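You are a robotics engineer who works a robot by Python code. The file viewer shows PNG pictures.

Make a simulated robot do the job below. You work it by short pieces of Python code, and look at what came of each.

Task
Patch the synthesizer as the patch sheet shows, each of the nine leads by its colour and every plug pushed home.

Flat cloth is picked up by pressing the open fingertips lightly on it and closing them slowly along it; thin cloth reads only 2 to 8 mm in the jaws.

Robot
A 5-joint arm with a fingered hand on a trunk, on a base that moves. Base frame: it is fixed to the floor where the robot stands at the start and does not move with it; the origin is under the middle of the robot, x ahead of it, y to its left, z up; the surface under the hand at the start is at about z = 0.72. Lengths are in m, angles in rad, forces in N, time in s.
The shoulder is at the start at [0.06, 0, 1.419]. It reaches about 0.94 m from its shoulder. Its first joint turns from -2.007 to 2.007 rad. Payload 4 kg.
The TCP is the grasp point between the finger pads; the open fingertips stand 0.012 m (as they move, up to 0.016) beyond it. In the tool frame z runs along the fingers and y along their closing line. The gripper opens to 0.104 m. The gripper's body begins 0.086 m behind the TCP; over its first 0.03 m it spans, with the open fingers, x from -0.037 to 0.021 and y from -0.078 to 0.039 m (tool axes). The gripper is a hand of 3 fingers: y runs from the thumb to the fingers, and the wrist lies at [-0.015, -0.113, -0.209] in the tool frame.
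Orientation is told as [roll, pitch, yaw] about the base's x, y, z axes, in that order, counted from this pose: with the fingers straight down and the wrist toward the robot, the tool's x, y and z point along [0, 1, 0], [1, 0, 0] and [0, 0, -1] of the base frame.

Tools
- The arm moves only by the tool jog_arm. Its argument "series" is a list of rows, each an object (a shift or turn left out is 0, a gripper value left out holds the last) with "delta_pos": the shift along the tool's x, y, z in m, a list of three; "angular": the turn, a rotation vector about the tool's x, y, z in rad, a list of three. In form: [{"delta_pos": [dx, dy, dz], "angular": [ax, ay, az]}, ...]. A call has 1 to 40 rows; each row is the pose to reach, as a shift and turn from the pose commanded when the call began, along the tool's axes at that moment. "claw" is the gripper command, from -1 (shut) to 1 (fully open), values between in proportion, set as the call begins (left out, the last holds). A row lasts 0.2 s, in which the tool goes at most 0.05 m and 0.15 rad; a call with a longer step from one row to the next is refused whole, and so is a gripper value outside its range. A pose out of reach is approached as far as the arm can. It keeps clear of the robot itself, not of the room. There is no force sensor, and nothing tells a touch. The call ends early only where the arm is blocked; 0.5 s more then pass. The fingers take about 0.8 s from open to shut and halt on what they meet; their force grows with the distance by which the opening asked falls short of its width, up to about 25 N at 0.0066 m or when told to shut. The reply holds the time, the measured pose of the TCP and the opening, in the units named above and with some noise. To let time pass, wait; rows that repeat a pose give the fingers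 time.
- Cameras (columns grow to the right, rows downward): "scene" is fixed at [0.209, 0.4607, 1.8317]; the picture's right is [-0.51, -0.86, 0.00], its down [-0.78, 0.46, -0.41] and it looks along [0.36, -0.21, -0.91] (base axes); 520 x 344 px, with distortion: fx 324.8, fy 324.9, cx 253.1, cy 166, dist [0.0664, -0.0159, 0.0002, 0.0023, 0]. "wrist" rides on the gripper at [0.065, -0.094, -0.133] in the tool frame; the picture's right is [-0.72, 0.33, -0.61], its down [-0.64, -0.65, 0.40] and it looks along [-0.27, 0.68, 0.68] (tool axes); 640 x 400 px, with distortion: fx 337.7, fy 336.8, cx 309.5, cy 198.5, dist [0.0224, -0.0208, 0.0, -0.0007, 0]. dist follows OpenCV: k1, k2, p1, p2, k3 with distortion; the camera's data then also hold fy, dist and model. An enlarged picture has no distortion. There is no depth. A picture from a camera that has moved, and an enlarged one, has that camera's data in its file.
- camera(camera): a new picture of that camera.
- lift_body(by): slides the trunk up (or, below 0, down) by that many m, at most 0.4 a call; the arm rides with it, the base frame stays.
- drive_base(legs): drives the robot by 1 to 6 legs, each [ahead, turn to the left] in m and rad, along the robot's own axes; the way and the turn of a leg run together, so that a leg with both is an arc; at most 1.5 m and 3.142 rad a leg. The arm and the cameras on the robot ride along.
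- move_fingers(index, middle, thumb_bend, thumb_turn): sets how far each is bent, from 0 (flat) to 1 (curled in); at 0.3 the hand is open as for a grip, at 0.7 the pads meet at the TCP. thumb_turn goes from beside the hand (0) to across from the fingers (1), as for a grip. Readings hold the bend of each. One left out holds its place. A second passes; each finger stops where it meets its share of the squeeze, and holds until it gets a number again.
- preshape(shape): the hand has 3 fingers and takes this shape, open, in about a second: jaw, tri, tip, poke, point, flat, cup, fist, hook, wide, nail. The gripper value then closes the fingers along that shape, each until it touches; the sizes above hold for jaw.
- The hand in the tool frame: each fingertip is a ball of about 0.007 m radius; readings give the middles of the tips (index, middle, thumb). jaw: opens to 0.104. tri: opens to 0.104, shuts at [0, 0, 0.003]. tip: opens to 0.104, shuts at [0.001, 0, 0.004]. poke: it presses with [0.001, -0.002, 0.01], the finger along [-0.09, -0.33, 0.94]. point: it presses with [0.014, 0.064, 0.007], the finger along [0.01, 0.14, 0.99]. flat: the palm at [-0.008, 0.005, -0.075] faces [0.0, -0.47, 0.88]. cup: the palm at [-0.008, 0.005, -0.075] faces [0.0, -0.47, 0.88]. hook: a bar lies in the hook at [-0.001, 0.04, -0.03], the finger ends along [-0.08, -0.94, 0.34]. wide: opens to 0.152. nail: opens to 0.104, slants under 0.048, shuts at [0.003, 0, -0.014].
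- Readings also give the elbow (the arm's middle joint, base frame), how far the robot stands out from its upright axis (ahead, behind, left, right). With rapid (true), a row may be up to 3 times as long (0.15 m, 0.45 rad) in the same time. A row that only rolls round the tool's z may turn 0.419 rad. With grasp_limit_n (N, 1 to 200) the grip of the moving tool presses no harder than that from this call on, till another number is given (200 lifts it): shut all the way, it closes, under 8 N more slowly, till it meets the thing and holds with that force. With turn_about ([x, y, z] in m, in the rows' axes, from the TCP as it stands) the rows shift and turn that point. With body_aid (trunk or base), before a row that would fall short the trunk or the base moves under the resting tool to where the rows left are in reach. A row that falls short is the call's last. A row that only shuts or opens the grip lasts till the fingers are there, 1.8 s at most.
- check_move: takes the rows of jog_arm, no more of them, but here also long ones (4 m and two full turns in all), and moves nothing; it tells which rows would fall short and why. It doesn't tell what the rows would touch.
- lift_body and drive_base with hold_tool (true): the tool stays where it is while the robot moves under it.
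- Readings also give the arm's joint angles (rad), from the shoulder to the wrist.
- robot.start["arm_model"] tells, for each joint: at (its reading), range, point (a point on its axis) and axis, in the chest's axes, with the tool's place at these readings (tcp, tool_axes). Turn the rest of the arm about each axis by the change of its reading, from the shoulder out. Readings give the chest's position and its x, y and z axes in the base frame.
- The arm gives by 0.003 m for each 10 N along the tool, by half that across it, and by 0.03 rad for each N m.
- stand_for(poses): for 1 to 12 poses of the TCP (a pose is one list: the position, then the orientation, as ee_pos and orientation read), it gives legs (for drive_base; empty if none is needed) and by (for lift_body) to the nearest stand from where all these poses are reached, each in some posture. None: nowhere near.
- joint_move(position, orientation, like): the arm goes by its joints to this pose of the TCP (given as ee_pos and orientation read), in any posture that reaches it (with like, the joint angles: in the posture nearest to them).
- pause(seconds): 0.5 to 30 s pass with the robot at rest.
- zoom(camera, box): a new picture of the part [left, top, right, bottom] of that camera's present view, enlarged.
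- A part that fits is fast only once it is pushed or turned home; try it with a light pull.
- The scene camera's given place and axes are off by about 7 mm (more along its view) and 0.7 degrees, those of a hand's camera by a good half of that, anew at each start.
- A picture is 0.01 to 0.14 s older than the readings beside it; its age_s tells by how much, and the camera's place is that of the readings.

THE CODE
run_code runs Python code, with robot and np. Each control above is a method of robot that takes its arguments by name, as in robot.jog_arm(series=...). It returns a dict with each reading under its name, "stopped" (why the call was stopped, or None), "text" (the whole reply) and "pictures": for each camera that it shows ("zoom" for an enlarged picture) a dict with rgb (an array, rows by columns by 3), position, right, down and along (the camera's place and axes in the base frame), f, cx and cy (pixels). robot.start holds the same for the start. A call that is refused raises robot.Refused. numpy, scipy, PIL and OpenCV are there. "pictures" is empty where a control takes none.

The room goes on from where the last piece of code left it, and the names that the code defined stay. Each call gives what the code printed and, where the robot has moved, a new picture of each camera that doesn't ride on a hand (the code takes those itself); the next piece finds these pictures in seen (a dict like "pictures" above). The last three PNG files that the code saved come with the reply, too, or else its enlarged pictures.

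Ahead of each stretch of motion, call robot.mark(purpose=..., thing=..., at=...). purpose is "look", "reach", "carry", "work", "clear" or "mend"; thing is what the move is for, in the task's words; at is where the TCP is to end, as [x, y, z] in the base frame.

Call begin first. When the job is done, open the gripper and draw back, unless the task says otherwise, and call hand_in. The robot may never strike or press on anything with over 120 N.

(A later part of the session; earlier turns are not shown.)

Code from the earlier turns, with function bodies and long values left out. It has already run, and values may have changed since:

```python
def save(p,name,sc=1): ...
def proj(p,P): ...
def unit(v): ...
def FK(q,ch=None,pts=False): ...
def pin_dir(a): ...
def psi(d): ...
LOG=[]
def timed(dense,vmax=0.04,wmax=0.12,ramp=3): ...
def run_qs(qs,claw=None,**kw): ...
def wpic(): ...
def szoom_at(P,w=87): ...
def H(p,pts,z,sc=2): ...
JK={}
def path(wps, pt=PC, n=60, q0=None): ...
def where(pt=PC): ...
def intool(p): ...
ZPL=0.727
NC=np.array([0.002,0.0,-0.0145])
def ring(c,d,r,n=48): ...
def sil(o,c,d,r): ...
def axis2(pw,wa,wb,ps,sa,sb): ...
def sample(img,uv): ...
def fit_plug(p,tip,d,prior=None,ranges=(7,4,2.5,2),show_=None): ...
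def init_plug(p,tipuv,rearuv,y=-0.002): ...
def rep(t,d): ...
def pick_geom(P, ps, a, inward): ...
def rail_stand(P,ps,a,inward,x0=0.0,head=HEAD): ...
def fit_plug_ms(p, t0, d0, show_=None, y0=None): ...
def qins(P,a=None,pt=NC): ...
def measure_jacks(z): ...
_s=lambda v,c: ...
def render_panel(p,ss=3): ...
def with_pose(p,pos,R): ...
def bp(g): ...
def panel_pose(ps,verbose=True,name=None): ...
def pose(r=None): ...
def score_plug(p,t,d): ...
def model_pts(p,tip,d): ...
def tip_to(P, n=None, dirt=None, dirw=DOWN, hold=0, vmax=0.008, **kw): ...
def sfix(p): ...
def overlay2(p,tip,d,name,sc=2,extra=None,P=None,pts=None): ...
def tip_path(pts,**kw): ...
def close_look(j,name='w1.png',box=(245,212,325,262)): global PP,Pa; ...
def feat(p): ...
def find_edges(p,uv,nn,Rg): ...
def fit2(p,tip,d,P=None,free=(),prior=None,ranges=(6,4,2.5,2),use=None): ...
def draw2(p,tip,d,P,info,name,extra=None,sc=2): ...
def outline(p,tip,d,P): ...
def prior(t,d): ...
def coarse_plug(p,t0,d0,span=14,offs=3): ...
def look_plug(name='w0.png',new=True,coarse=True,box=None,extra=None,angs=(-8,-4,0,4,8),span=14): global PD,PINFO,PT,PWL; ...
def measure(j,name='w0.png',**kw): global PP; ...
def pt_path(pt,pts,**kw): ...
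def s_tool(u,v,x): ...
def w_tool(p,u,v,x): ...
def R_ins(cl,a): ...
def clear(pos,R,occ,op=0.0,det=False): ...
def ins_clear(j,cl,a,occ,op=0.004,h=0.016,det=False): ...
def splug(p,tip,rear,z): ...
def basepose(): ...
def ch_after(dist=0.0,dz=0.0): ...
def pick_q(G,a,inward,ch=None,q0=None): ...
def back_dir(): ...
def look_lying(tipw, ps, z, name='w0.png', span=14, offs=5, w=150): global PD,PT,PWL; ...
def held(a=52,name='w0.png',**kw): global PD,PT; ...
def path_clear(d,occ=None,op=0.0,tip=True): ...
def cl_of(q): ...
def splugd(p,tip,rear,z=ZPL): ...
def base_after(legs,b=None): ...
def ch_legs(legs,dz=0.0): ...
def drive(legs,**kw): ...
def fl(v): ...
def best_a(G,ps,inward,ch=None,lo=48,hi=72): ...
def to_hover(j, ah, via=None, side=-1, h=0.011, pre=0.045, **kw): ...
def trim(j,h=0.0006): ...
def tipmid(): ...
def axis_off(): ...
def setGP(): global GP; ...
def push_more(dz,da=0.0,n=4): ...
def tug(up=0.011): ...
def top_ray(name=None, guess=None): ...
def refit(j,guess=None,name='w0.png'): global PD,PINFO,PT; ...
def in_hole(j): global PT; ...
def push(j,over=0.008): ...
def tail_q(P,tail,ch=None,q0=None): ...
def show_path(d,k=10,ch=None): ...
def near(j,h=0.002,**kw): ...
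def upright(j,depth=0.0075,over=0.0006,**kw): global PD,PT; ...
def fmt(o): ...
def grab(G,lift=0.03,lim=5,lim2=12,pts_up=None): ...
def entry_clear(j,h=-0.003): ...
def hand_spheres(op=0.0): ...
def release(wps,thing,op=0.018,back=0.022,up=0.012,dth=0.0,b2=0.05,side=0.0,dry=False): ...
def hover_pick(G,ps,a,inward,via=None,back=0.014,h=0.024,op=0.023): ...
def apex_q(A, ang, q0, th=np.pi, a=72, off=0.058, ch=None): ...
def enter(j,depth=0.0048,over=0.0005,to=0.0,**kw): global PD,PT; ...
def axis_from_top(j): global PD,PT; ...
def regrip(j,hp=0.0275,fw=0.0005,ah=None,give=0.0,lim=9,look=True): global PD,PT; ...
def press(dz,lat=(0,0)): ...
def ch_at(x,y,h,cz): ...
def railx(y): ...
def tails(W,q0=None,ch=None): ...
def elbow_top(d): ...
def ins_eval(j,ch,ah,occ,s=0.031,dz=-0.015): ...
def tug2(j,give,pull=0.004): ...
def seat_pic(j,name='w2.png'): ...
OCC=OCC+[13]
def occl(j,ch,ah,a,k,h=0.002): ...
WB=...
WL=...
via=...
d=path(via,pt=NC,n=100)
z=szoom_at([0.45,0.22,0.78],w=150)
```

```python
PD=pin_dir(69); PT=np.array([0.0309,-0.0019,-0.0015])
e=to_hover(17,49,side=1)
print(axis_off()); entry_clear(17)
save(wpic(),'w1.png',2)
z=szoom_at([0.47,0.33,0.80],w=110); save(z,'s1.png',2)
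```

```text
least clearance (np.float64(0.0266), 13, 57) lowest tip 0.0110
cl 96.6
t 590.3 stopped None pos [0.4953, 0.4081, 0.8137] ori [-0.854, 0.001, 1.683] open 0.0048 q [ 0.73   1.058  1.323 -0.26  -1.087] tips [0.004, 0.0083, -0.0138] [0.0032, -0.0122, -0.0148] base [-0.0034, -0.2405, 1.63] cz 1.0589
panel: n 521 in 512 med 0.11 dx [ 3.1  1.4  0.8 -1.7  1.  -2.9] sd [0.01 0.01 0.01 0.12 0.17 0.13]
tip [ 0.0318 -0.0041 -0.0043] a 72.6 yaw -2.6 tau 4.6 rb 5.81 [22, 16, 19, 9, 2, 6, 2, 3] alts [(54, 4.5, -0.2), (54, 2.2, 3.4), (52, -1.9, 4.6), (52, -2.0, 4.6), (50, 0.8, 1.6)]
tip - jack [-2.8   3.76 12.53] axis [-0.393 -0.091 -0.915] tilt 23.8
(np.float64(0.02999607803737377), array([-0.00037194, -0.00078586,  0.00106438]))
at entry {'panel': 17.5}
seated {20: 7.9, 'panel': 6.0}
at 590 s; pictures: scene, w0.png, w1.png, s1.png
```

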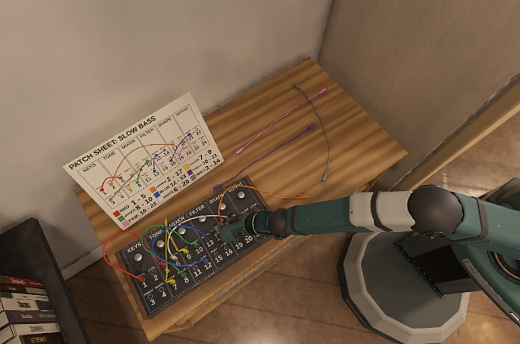

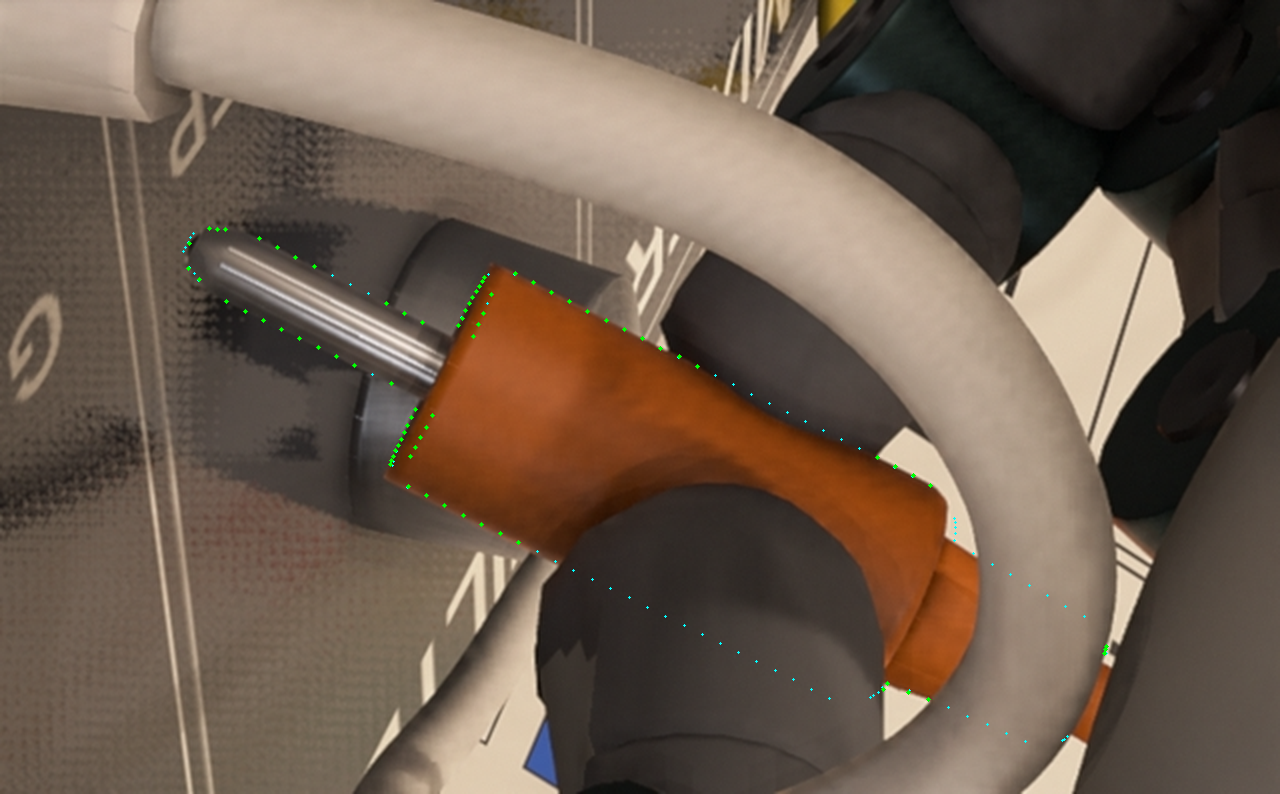

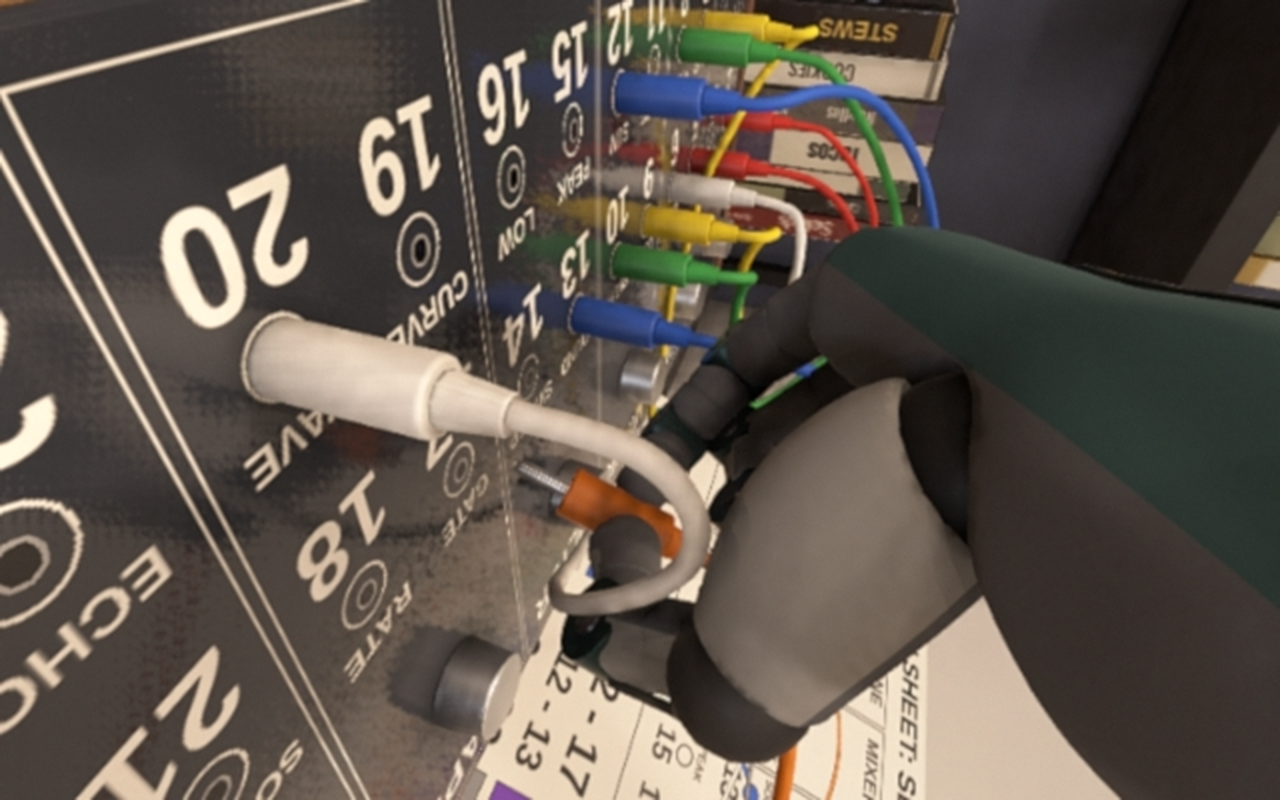

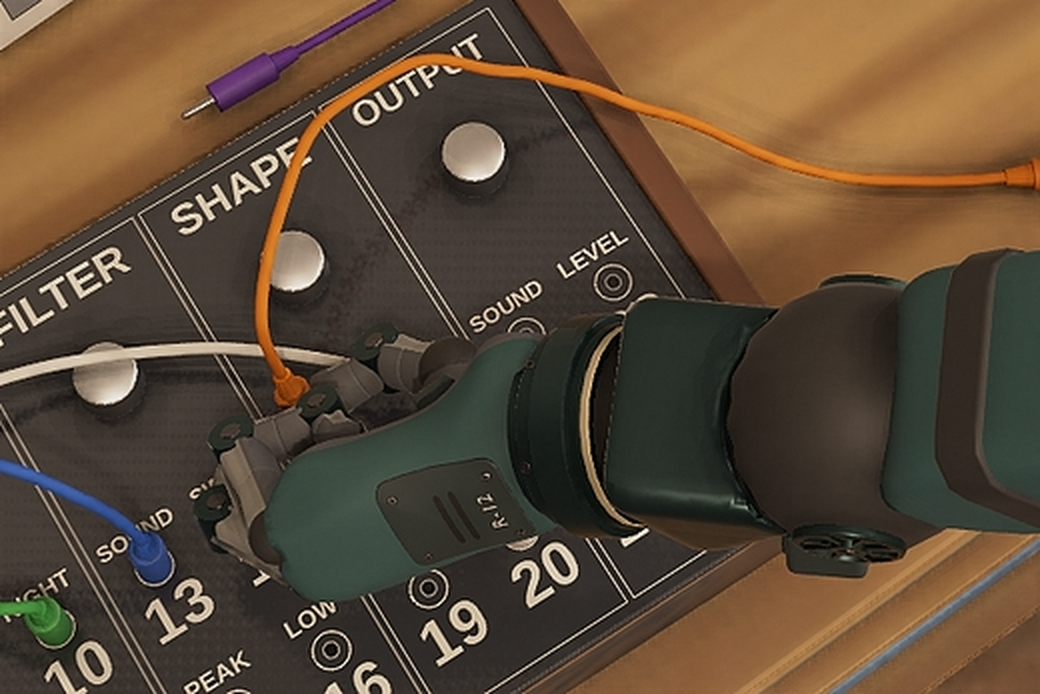

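```python
def fit_known(j,a0,yaw0=0.0,name='w0.png',sa=0.6):
    # refit with the angle in the grip held near a known value
    global PT,PD,PINFO
    p=intool(PWL); pos,R=pose(); c=PT-0.030*PD; d0=unit(pin_dir(a0)+[0,np.radians(yaw0),0])
    pri=lambda t,d:[(np.degrees(np.arctan2(d[0],d[2]))-a0)/sa*3]
    t,d=coarse_plug(p,c+0.030*d0,d0,2)
    t,d,P_,I=fit2(p,c+0.030*d0,d0,free=('rb',),prior=pri,ranges=(8,5,3))
    PT,PD,P_,PINFO=fit2(p,t,d,P=P_,free=('rb','rp','r1','r2'),prior=pri,ranges=(2.5,2))
    draw2(p,PT,PD,P_,PINFO,name,[(ring(R.T@(JK[j]-pos),R.T@np.array([0,0,1.]),0.0063),(255,0,255))])
    e=where(PT)-JK[j]; print(rep(PT,PD),'tau %.1f score %.0f'%(PINFO['tau'],PINFO['score']),'tip - jack',np.round(e*1e3,2),'tilt %.1f'%np.degrees(np.arccos(-(R@PD)[2])),axis_off()); return e
e=fit_known(17,68.7)
e=near(17); e=fit_known(17,68.7)
```

```text
tip [ 0.0306 -0.0015 -0.0006] a 67.4 yaw 1.1 tau -1.8 score 54 tip - jack [ 0.41  6.79 11.01] tilt 18.5 (np.float64(0.030238384762587906), array([-8.56727039e-04, -6.89447183e-05,  2.05663050e-03]))
t 591.1 stopped None pos [0.496, 0.4026, 0.806] ori [-0.854, 0.003, 1.684] open 0.0048 q [ 0.735  1.065  1.34  -0.279 -1.091] tips [0.004, 0.0083, -0.0138] [0.002, -0.0118, -0.015] base [-0.0034, -0.2405, 1.63] cz 1.0589
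panel: n 517 in 500 med 0.13 dx [ 2.   1.1  0.2 -2.3  1.5 -1.7] sd [0.01 0.01 0.01 0.13 0.16 0.12]
tip [ 0.031  -0.0024 -0.0017] a 70.5 yaw -1.2 tau 1.9 rb 5.95 [23, 20, 13, 0, 5, 7, 6, 0] alts [(55, 1.6, 0.0), (53, -1.0, 1.0), (53, -0.9, 0.9), (52, 4.5, -3.7), (50, -2.9, -1.0)]
tip - jack [-0.71 -0.26  2.92] axis [-0.363 -0.065 -0.93 ] tilt 21.6
(np.float64(0.030689718224791548), array([-8.72282010e-04,  2.14086744e-05,  2.46026539e-03]))
tip [ 0.0309 -0.002  -0.0011] a 68.5 yaw 0.2 tau -0.5 score 54 tip - jack [-0.22  0.21  2.63] tilt 19.6 (np.float64(0.030843315680680165), array([-0.00078361, -0.00031245,  0.00198826]))
at 591 s; pictures: scene, w0.png
```

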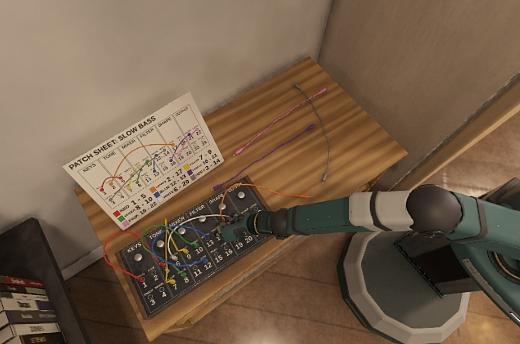

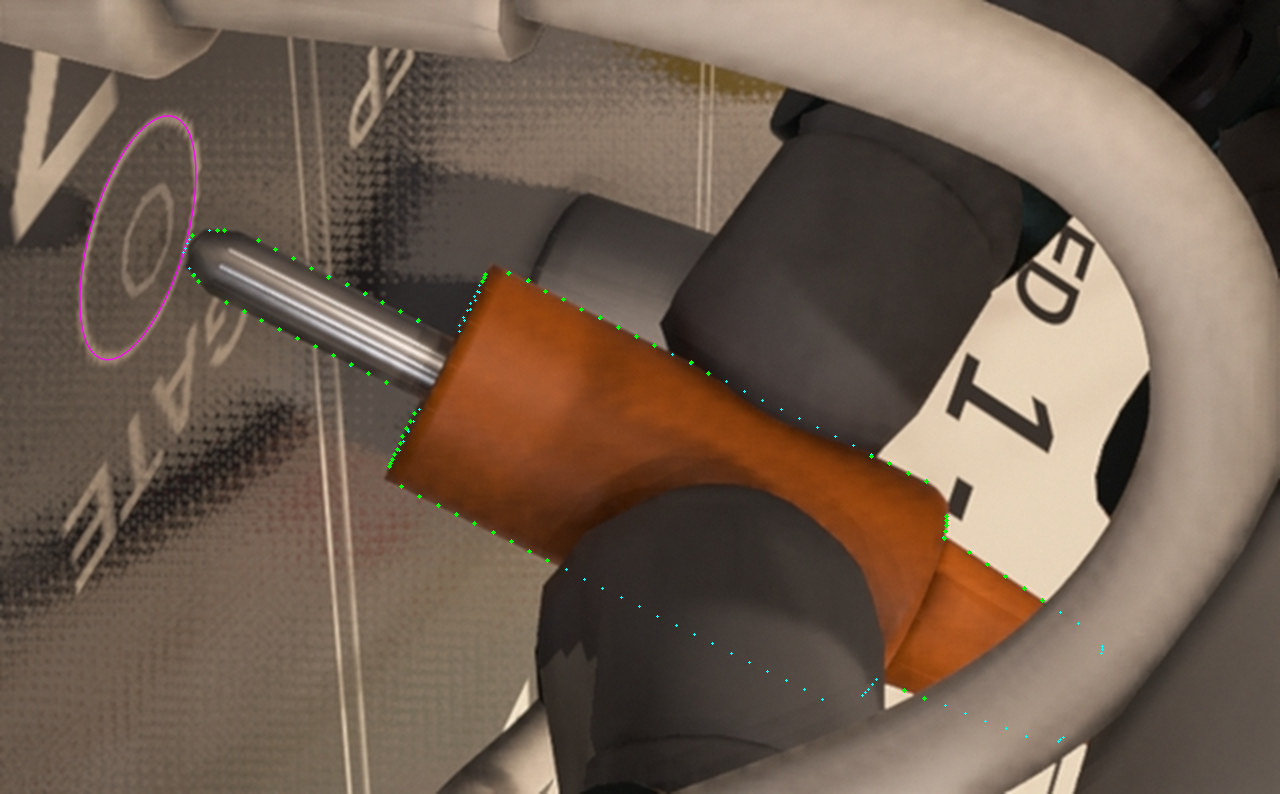

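```python
robot.mark(purpose='work',thing="orange plug into jack 17",at=fl(pose()[0]+[-0.01,0,-0.018]))
e=enter(17,depth=0.0052)
```

```text
t 592.7 stopped None pos [0.486, 0.3992, 0.8025] ori [-0.858, -0.003, 1.689] open 0.0045 q [ 0.726  1.059  1.375 -0.318 -1.089] tips [0.0045, 0.0072, -0.0133] [0.002, -0.0118, -0.015] base [-0.0034, -0.2404, 1.63] cz 1.0589
panel: n 441 in 429 med 0.15 dx [ 2.1  2.2  1.  -1.9 -0.3 -0.2] sd [0.01 0.02 0.01 0.15 0.18 0.15]
tip [ 0.026  -0.0032  0.0055] a 54.3 yaw -1.8 tau -10.5 rb 5.89 [22, 20, 20, 0, 4, 0, 6, 2] alts [(53, -11.0, 0.0), (49, -9.7, -0.7), (48, -8.0, -1.5), (48, -8.0, -1.5), (38, -23.7, 5.6)]
tip - jack [-1.46 -1.32 -3.18] axis [-0.087 -0.041 -0.995] tilt 5.5
pinch-jack [ 0.5  0.  26.5] (np.float64(0.029960597042358154), array([-1.54734863e-03,  4.19986369e-05,  2.15904883e-03]))
at 593 s; pictures: scene, w0.png
```

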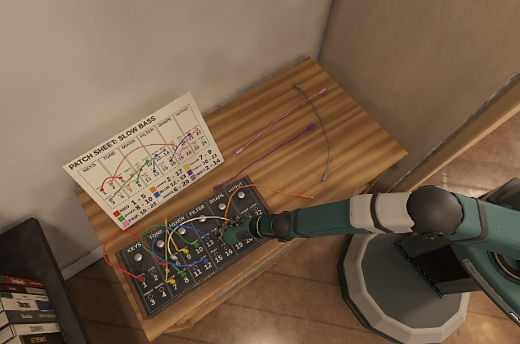

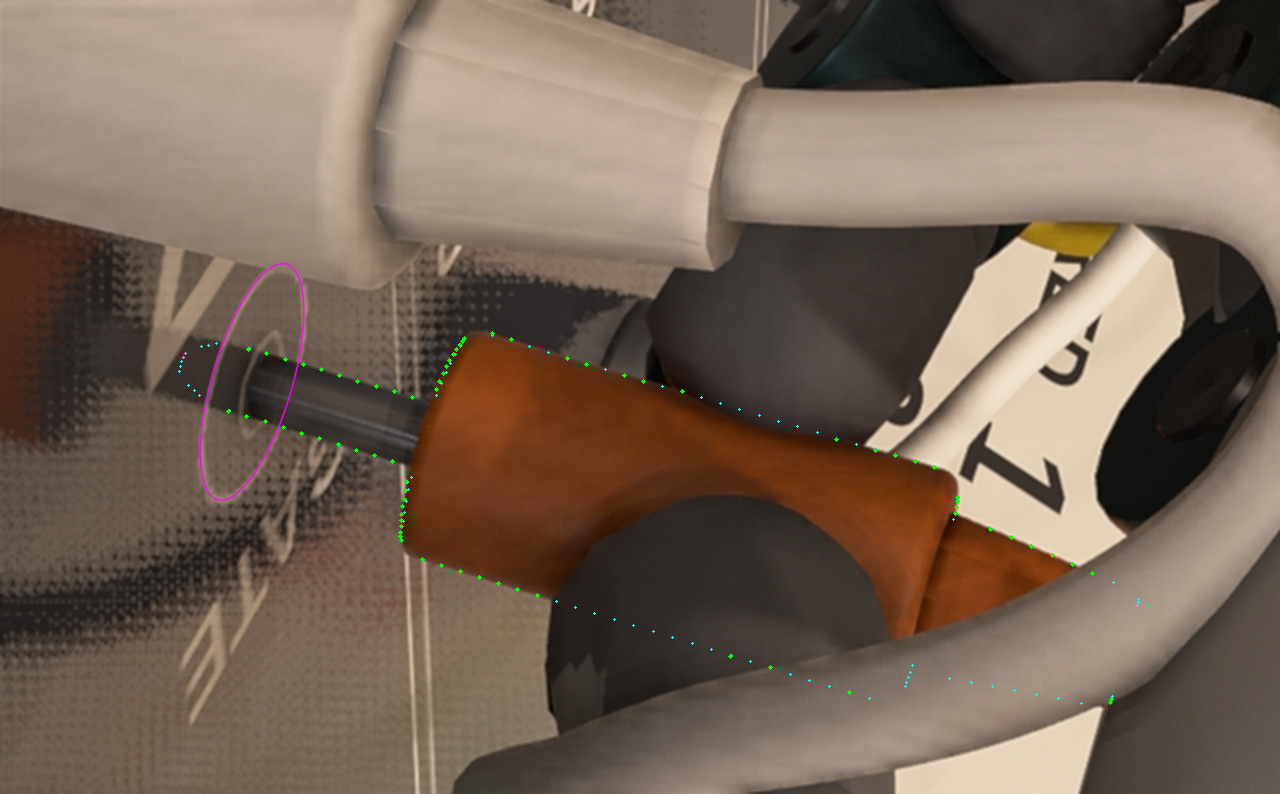

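```python
push(17,over=0.012)
seat_pic(17)
```

```text
fit off by [-1.4 -1.3] (np.float64(0.029791667105115355), array([-0.00238549,  0.00113857,  0.00338785]))
t 594.3 stopped None pos [0.4815, 0.3998, 0.7875] ori [-0.853, -0.006, 1.692] open 0.0021 q [ 0.721  1.089  1.365 -0.332 -1.084] tips [0.0026, 0.007, -0.0122] [-0.0004, -0.0119, -0.0145] base [-0.0034, -0.2405, 1.63] cz 1.062
pinch height 11.5 give 7.7
at 594 s; pictures: scene, w0.png, w2.png
```

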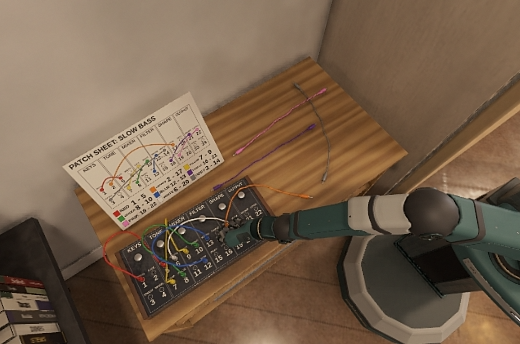

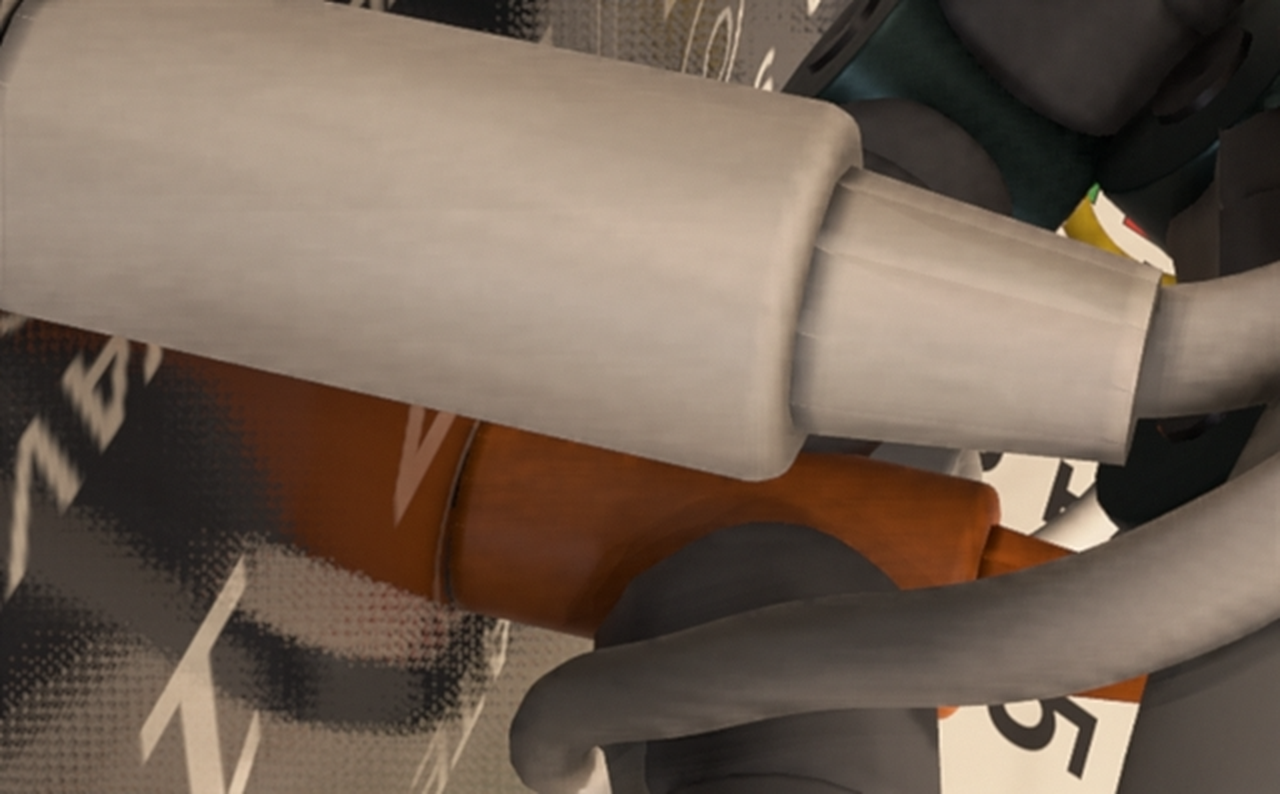

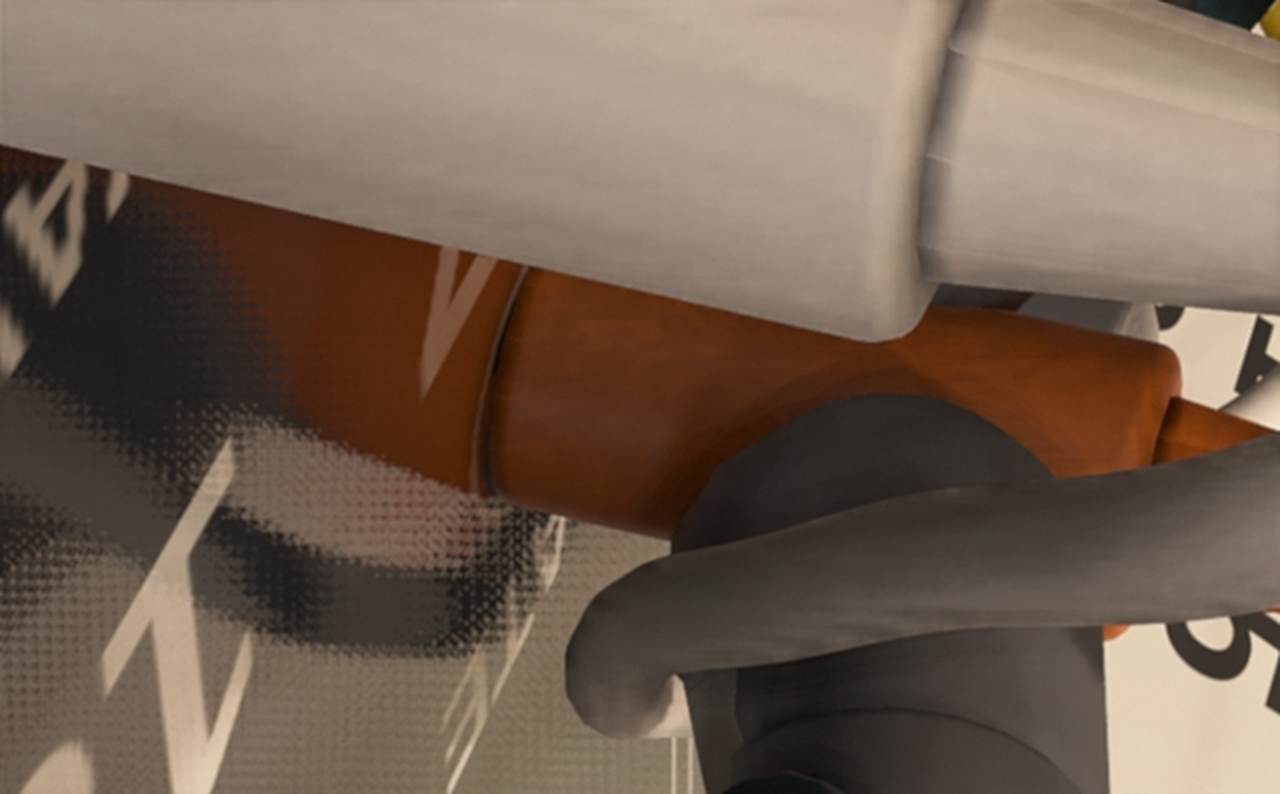

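```python
def tug2(j,give,pull=0.004,lat=(0,0)):
    p0=where(NC)
    pt_path(NC,[p0+np.r_[lat,h] for h in (give*0.7,give*0.95,give+pull*0.5,give+pull)],grasp_limit_n=2)
    print('rose %.1f mm'%((where(NC)[2]-p0[2])*1e3)); seat_pic(j)
tug2(17,0.0077,lat=(0.002,0))
z=szoom_at([0.45,0.11,ZPL],w=70); save(z,'s1.png',2); ZZ=z
```

```text
t 595.6 stopped None pos [0.4818, 0.3987, 0.7895] ori [-0.852, 0.0, 1.69] open 0.0029 q [ 0.724  1.079  1.372 -0.326 -1.086] tips [0.0048, 0.0082, -0.012] [0.0023, -0.013, -0.0144] base [-0.0034, -0.2404, 1.631] cz 1.0599
rose 2.0 mm
at 596 s; pictures: scene, w2.png, s1.png
```

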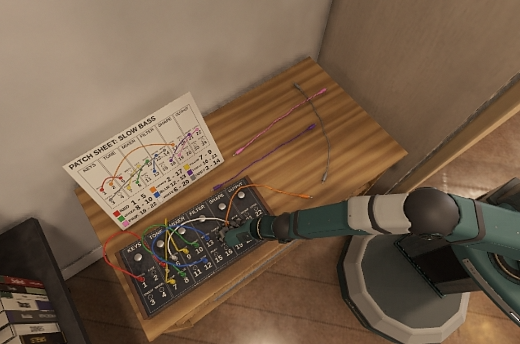

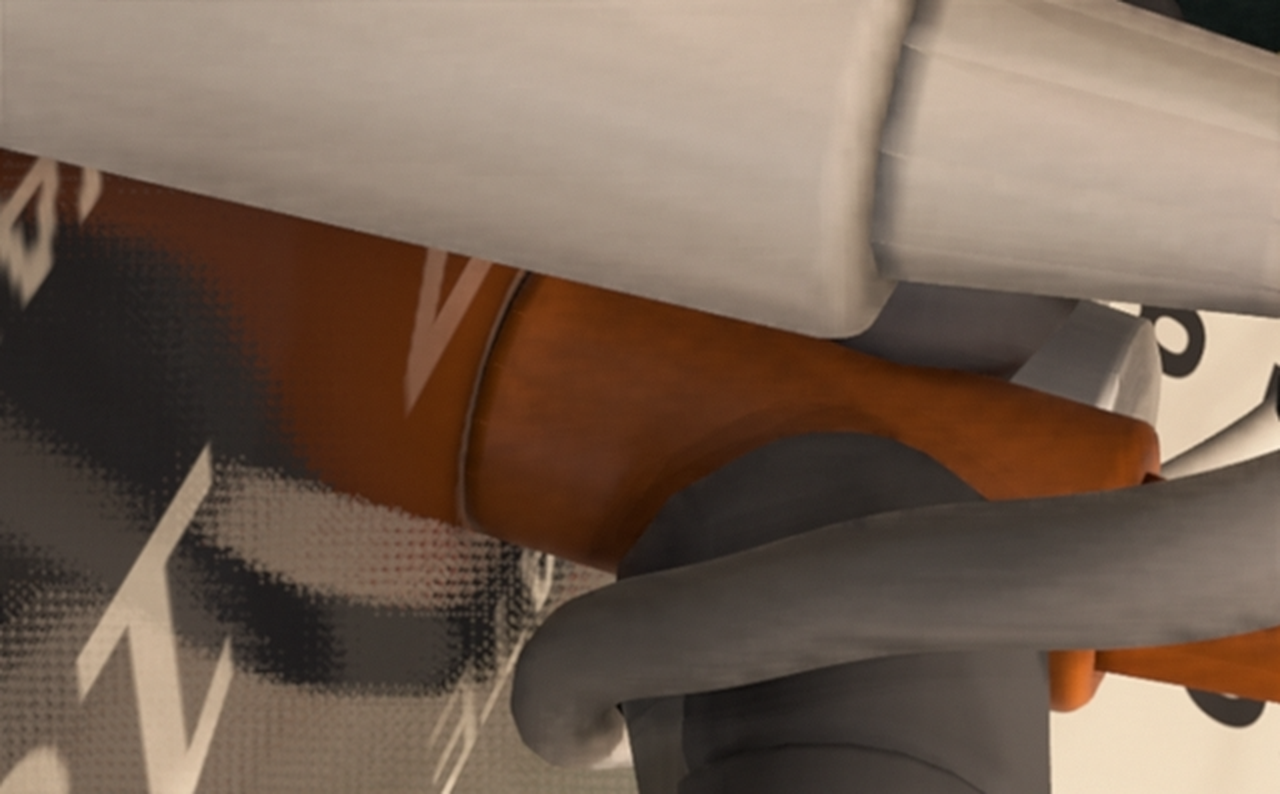

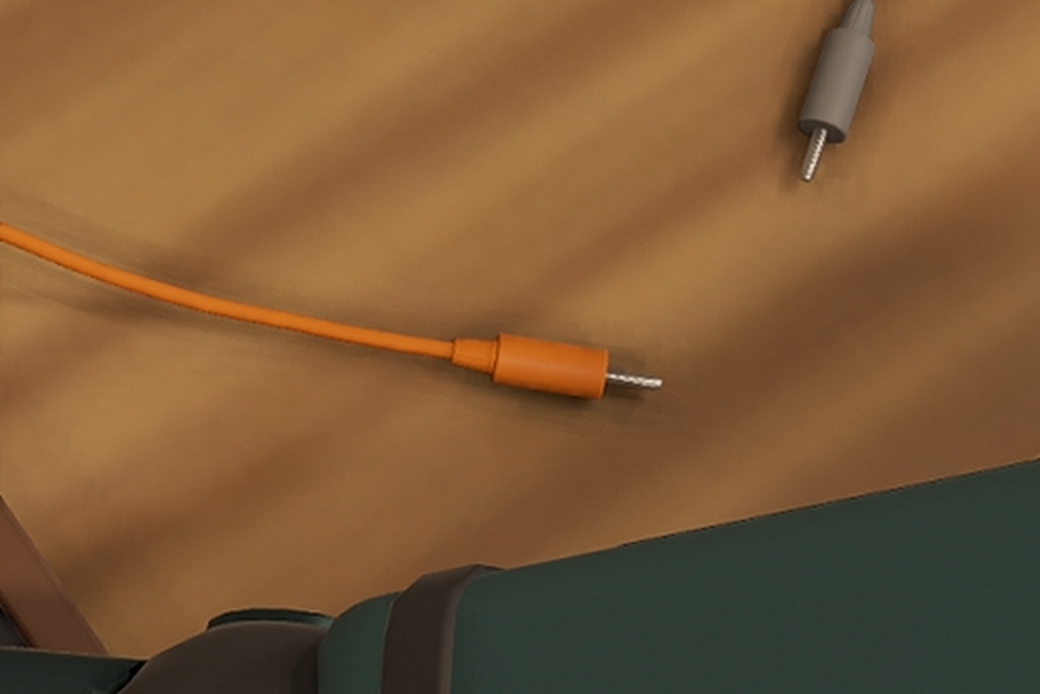

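```python
OCC=OCC+[17]
T2,PS2=splugd(ZZ,(662,384),(453,351)); G2=T2-0.0315*psi(PS2); G2[2]=0.727; print(G2)
for y in (0.0,0.04,0.08,0.12):
    ch=ch_at(-0.003-(y+0.24)*0.055,y,1.62,1.06)
    q,e,p_=pick_q(G2,54,True,ch); p,R=FK(q,ch); print(y,np.round(q,2),'e %.3f psi %.1f'%(e,p_),fmt(clear(p,R,OCC,0.019,True)))
wps=[(np.array([0.44,0.36,0.93]),2.6,-1.1),(np.array([0.42,0.24,0.95]),3.0,-1.15),(np.array([0.425,0.125,0.90]),np.pi,-1.3)]
for b,u,b2 in ((0.014,0.018,0.035),(0.008,0.02,0.022)):
    release(wps,'x',back=b,up=u,b2=b2,dry=True)
```

```text
tip [0.4253 0.0859 0.727 ] psi -130.6 len 0.0498
[0.44580581 0.10980556 0.727     ]
0.0 [ 1.44  1.4   0.89  1.72 -2.26] e 0.000 psi -117.9 {}
0.04 [ 1.53  1.4   0.89  1.72 -2.26] e 0.000 psi -122.8 {}
0.08 [ 1.61  1.41  0.86  1.73 -2.26] e 0.000 psi -127.7 {}
0.12 [ 1.7   1.44  0.81  1.76 -2.26] e 0.000 psi -132.6 {}
least room {20: 8.7, 17: 2.1, 'panel': 8.2}
least room {20: 8.7, 17: 2.1, 'panel': 8.2}
at 596 s; pictures: none, as the robot has not moved
```

```python
release(wps,"orange plug in jack 17",back=0.014,up=0.018,b2=0.035)
robot.mark(purpose='reach',thing="orange lead's free plug",at=fl(G2))
drive([[0.335,-0.025]],hold_tool=True)
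z=szoom_at([0.47,0.36,0.82],w=120); save(z,'s1.png',2)
for a in (52,54,56):
    q,e,p_=pick_q(G2,a,True); print(a,np.round(q,2),'e %.3f psi %.1f'%(e,p_))
hover_pick(G2,PS2,54,True,via=[(np.array([0.445,0.12,0.85]),3.5,-2.1)],back=0.012,op=0.019)
r_=look_lying(T2,PS2,0.727)
```

```text
least room {20: 8.7, 17: 2.1, 'panel': 8.2}
t 599.6 stopped None pos [0.4311, 0.1163, 0.8879] ori [-0.013, 0.642, 1.952] open 0.0184 q [ 0.972  0.665  1.543  0.922 -1.302] tips [0.0034, 0.0161, -0.013] [0.0023, -0.0169, -0.0153] base [-0.0034, -0.2404, 1.63] cz 1.0599
t 606.7 stopped None pos [0.4287, 0.1154, 0.8871] ori [-0.007, 0.648, 1.956] open 0.0184 q [ 1.602  0.428  1.953  0.752 -1.957] tips [0.0034, 0.0161, -0.013] [0.0023, -0.0169, -0.0153] base [-0.0177, 0.0904, 1.611] cz 1.0604
52 [ 1.63  1.44  0.82  1.77 -2.23] e 0.000 psi -130.6
54 [ 1.63  1.41  0.87  1.73 -2.26] e 0.000 psi -129.3
56 [ 1.63  1.38  0.91  1.69 -2.3 ] e 0.000 psi -128.0
least clearance (np.float64(0.0634), 'panel', 59) lowest tip -0.0343
hand psi -128.2
t 609.2 stopped None pos [0.4489, 0.1137, 0.7372] ori [0.627, 0.003, 2.478] open 0.0185 q [ 1.611  1.368  0.887  1.751 -2.262] tips [0.0034, 0.0161, -0.013] [0.0023, -0.0169, -0.0153] base [-0.0177, 0.0903, 1.611] cz 1.0604
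tip [0.0219 0.0025 0.0299] a 52.3 yaw 3.7 tau -17.7 rb 6.02 [33, 10, 14, 0, 0, 9, 2, 6] alts [(53, -17.7, 0.0), (53, -17.7, 0.0), (53, -17.7, 0.0), (53, -17.7, 0.0), (52, -17.7, 0.1)]
free fit: centre [0.4432 0.1076 0.7266] psi -131.7 pitch -1.7 | on plane [0.4434 0.1076 0.727 ] psi -130.6
at 609 s; pictures: scene, s1.png, w0.png
```

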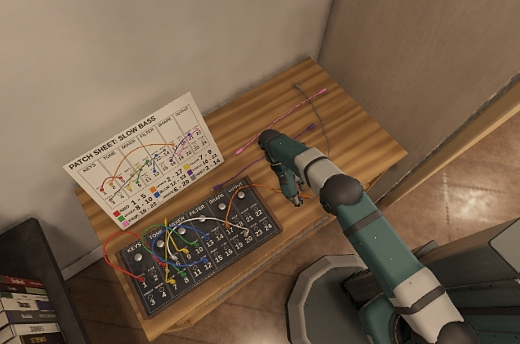

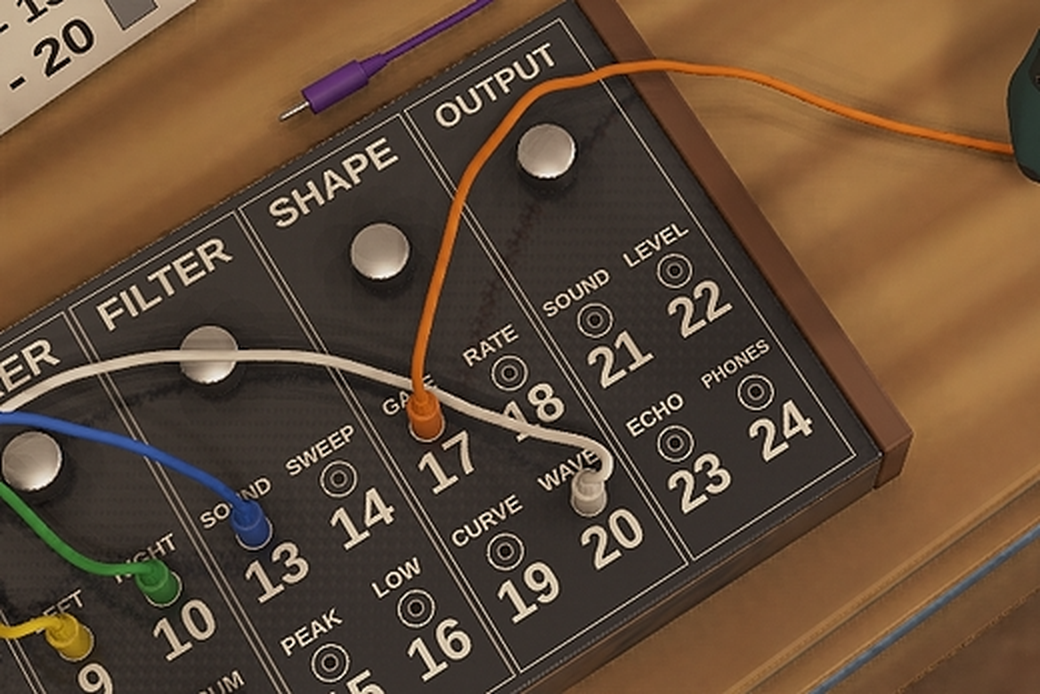

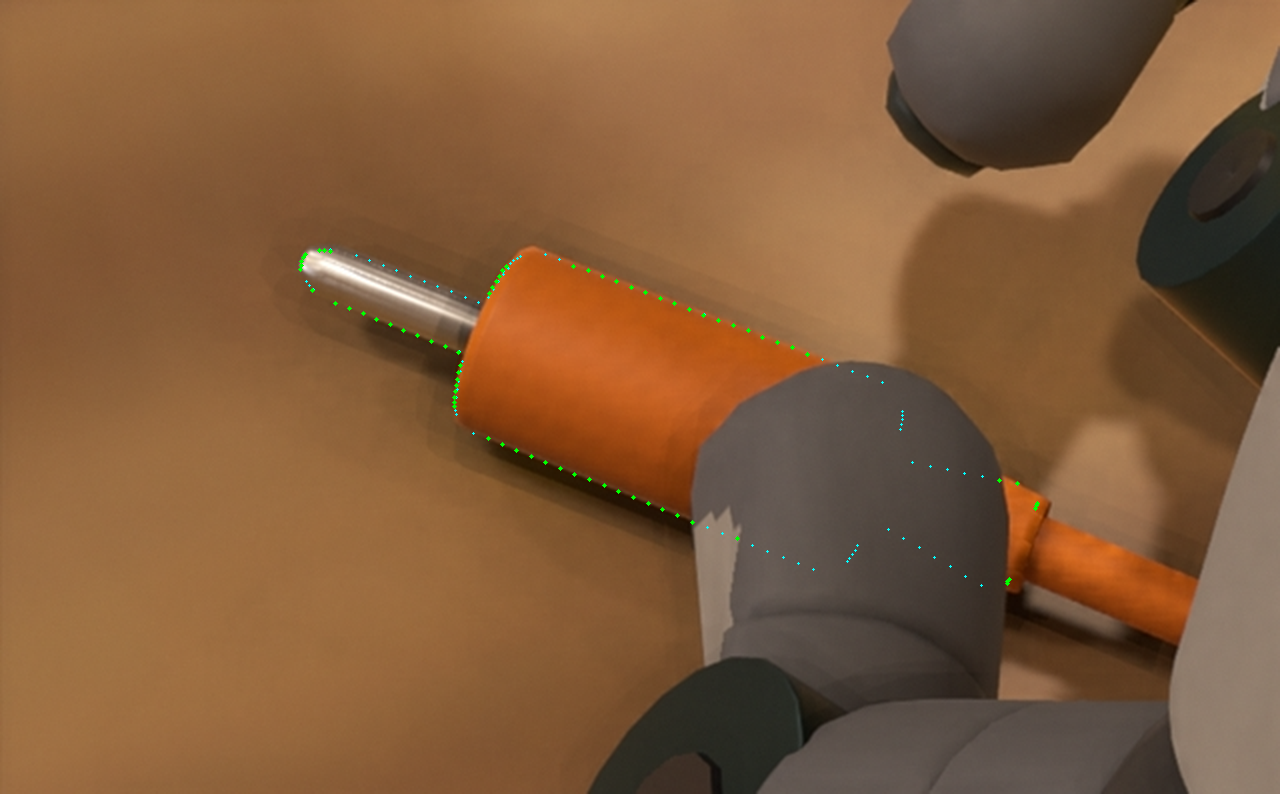

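```python
G=r_[0]-0.0315*psi(r_[1])+psi(r_[1]-90)*0.0012; G[2]=0.7268; print(G)
grab(G,lift=0.03)
held(a=55); print(axis_off())
z=szoom_at([0.48,0.60,0.83],w=110); save(z,'s1.png',2); ZL=z
```

```text
[0.44541116 0.1117498  0.7268    ]
t 610.3 stopped None pos [0.4428, 0.1056, 0.7159] ori [0.627, 0.0, 2.463] open 0.0185 q [ 1.627  1.405  0.881  1.724 -2.264] tips [0.0034, 0.0161, -0.013] [0.0023, -0.0169, -0.0153] base [-0.0177, 0.0903, 1.611] cz 1.0604
down at [0.4471 0.111  0.7288]
t 611.0 stopped None pos [0.4428, 0.1057, 0.7161] ori [0.627, 0.0, 2.463] open 0.0088 q [ 1.627  1.403  0.883  1.723 -2.264] tips [0.0031, 0.0102, -0.0124] [0.0026, -0.0133, -0.0149] base [-0.0177, 0.0903, 1.611] cz 1.0604
t 612.5 stopped None pos [0.4415, 0.1069, 0.7455] ori [0.627, 0.0, 2.465] open 0.0062 q [ 1.625  1.326  0.946  1.735 -2.264] tips [0.0034, 0.0085, -0.0134] [0.0024, -0.0133, -0.0148] base [-0.0177, 0.0903, 1.611] cz 1.0604
tip [ 0.0286 -0.0021  0.0028] a 57.4 yaw -0.3 tau -9.2 rb 5.92 [28, 20, 20, 0, 6, 5, 14, 3] alts [(70, -9.6, 0.0), (70, -9.4, 0.0), (70, -9.3, 0.0), (70, -9.5, 0.0), (70, -9.5, 0.0)]
pinch to tip 31.7 mm, axis off the pinch [-0.1  0.1  0.2]
(np.float64(0.03074255650413774), array([-0.00020099,  0.00047764,  0.00031895]))
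at 612 s; pictures: scene, w0.png, s1.png
```

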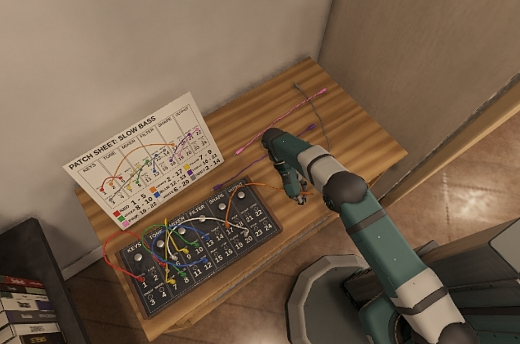

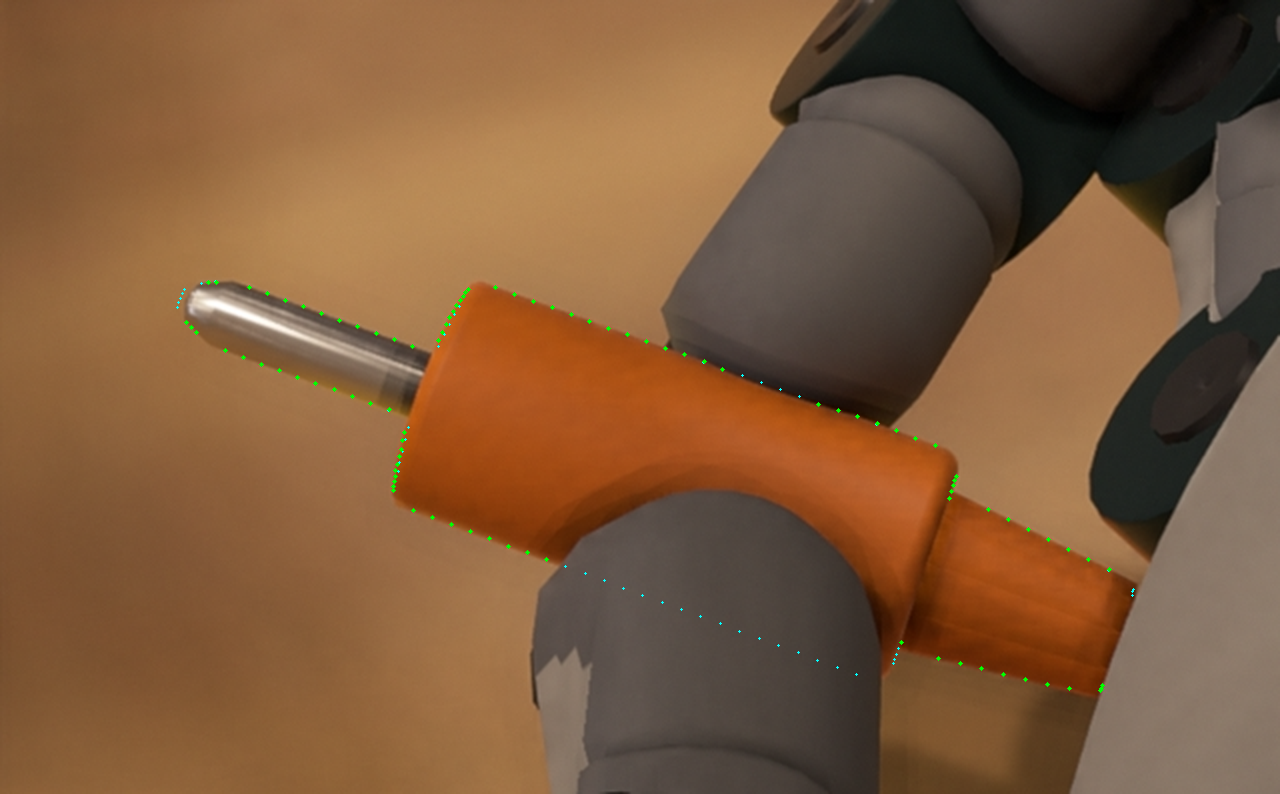

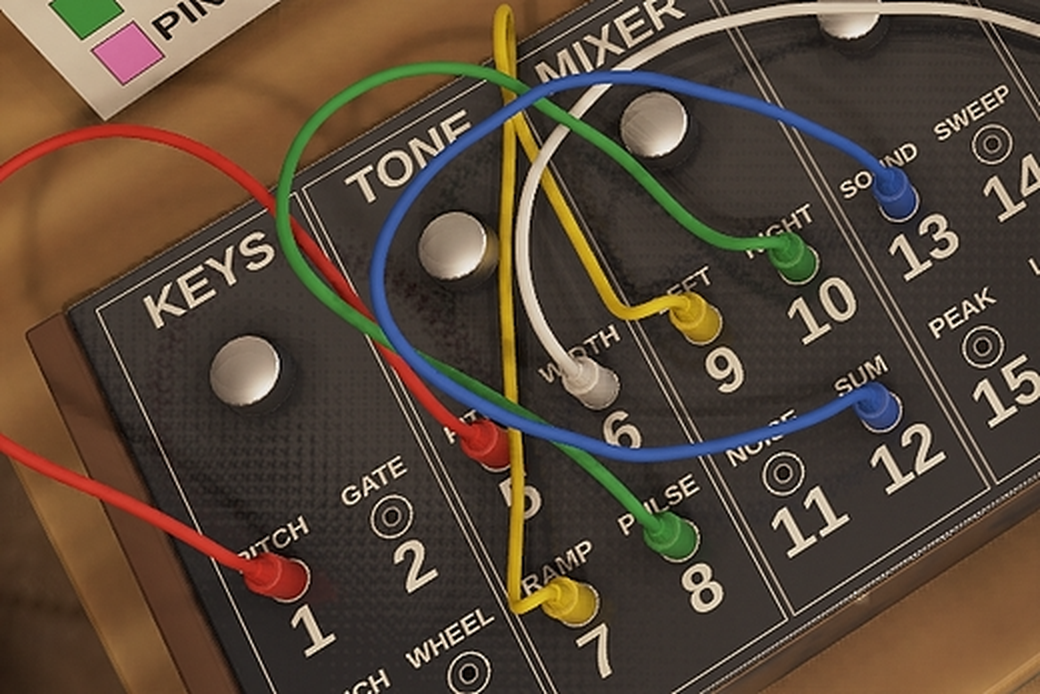

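```python
B=np.array([l['robot x, y, heading'] for l in LOG]); keep=[0]+[i for i in range(1,len(B)) if np.abs(B[i]-B[i-1]).max()>0.02]
print(np.round(B[keep],3).tolist())
print(LOG[-1]['stands out'])
for y in (0.64,0.67,0.70,0.73):
    ch=ch_at(-0.04,y,1.60,1.06); print('base',y)
    for ah in (46,51): print('  ',ins_eval(2,ch,ah,OCC))
```

```text
[[0.011, -0.276, 1.61], [0.002, -0.016, 1.624], [-0.012, 0.248, 1.622], [0.021, -0.241, 1.653], [-0.008, 0.174, 1.62], [-0.02, 0.35, 1.622], [-0.023, 0.416, 1.621], [-0.007, 0.199, 1.612], [0.011, -0.253, 1.618], [-0.019, 0.306, 1.632], [-0.025, 0.351, 1.632], [0.002, -0.016, 1.625], [0.012, -0.264, 1.626], [-0.012, 0.31, 1.606], [-0.027, 0.593, 1.605], [-0.013, 0.625, 0.812], [-0.011, 0.067, 1.625], [-0.002, -0.246, 1.61], [-0.032, 0.363, 1.629], [-0.038, 0.55, 1.598], [-0.018, 0.127, 1.621], [-0.003, -0.241, 1.631], [-0.018, 0.09, 1.611]]
[0.286, 0.286, 0.326, 0.689]
base 0.64
   ah 46 q [ 1.65  0.72  2.27 -0.84 -1.04] e 0.000 cl 40.7 {7: 16.6, 1: 4.3, 5: 19.2, 'panel': 7.2} open {7: 14.4, 1: 6.3, 5: 18.7, 'panel': 7.2}
   ah 51 q [ 1.65  0.75  2.29 -0.95 -1.12] e 0.000 cl 43.1 {7: 15.4, 1: 3.0, 5: 18.6, 'panel': 7.3} open {7: 13.3, 1: 5.4, 5: 18.0, 'panel': 7.3}
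base 0.67
   ah 46 q [ 1.71  0.72  2.26 -0.83 -1.04] e 0.000 cl 37.3 {7: 18.3, 1: 5.9, 'panel': 7.2} open {7: 16.0, 1: 7.9, 5: 19.7, 'panel': 7.2}
   ah 51 q [ 1.71  0.75  2.28 -0.94 -1.12] e 0.000 cl 39.8 {7: 17.3, 1: 4.6, 5: 19.7, 'panel': 7.3} open {7: 15.0, 1: 6.6, 5: 19.0, 'panel': 7.3}
base 0.7
   ah 46 q [ 1.77  0.73  2.25 -0.82 -1.04] e 0.000 cl 34.0 {7: 19.9, 1: 7.7, 'panel': 7.2} open {7: 17.6, 1: 9.4, 'panel': 7.2}
   ah 51 q [ 1.76  0.76  2.26 -0.93 -1.12] e 0.000 cl 36.5 {7: 19.0, 1: 6.2, 'panel': 7.3} open {7: 16.7, 1: 8.0, 5: 19.9, 'panel': 7.3}
base 0.73
   ah 46 q [ 1.82  0.73  2.22 -0.8  -1.04] e 0.000 cl 30.8 {1: 9.3, 'panel': 7.2} open {7: 19.2, 1: 11.1, 'panel': 7.2}
   ah 51 q [ 1.82  0.76  2.24 -0.91 -1.12] e 0.000 cl 33.2 {1: 7.7, 'panel': 7.3} open {7: 18.4, 1: 9.5, 'panel': 7.3}
at 612 s; pictures: none, as the robot has not moved
```

```python
p=wpic(); save(p,'w1.png',2); WP=p
for P in ([0,0.7,0],[0,1.0,0],[0.3,1.0,0],[-0.3,1.0,0],[0,1.18,0]): print(P,np.round(proj(p,P)[0]*2))
```

```text
[0, 0.7, 0] [822. 480.]
[0, 1.0, 0] [961. 443.]
[0.3, 1.0, 0] [1091.  584.]
[-0.3, 1.0, 0] [867. 340.]
[0, 1.18, 0] [1036.  423.]
at 612 s; pictures: w1.png
```

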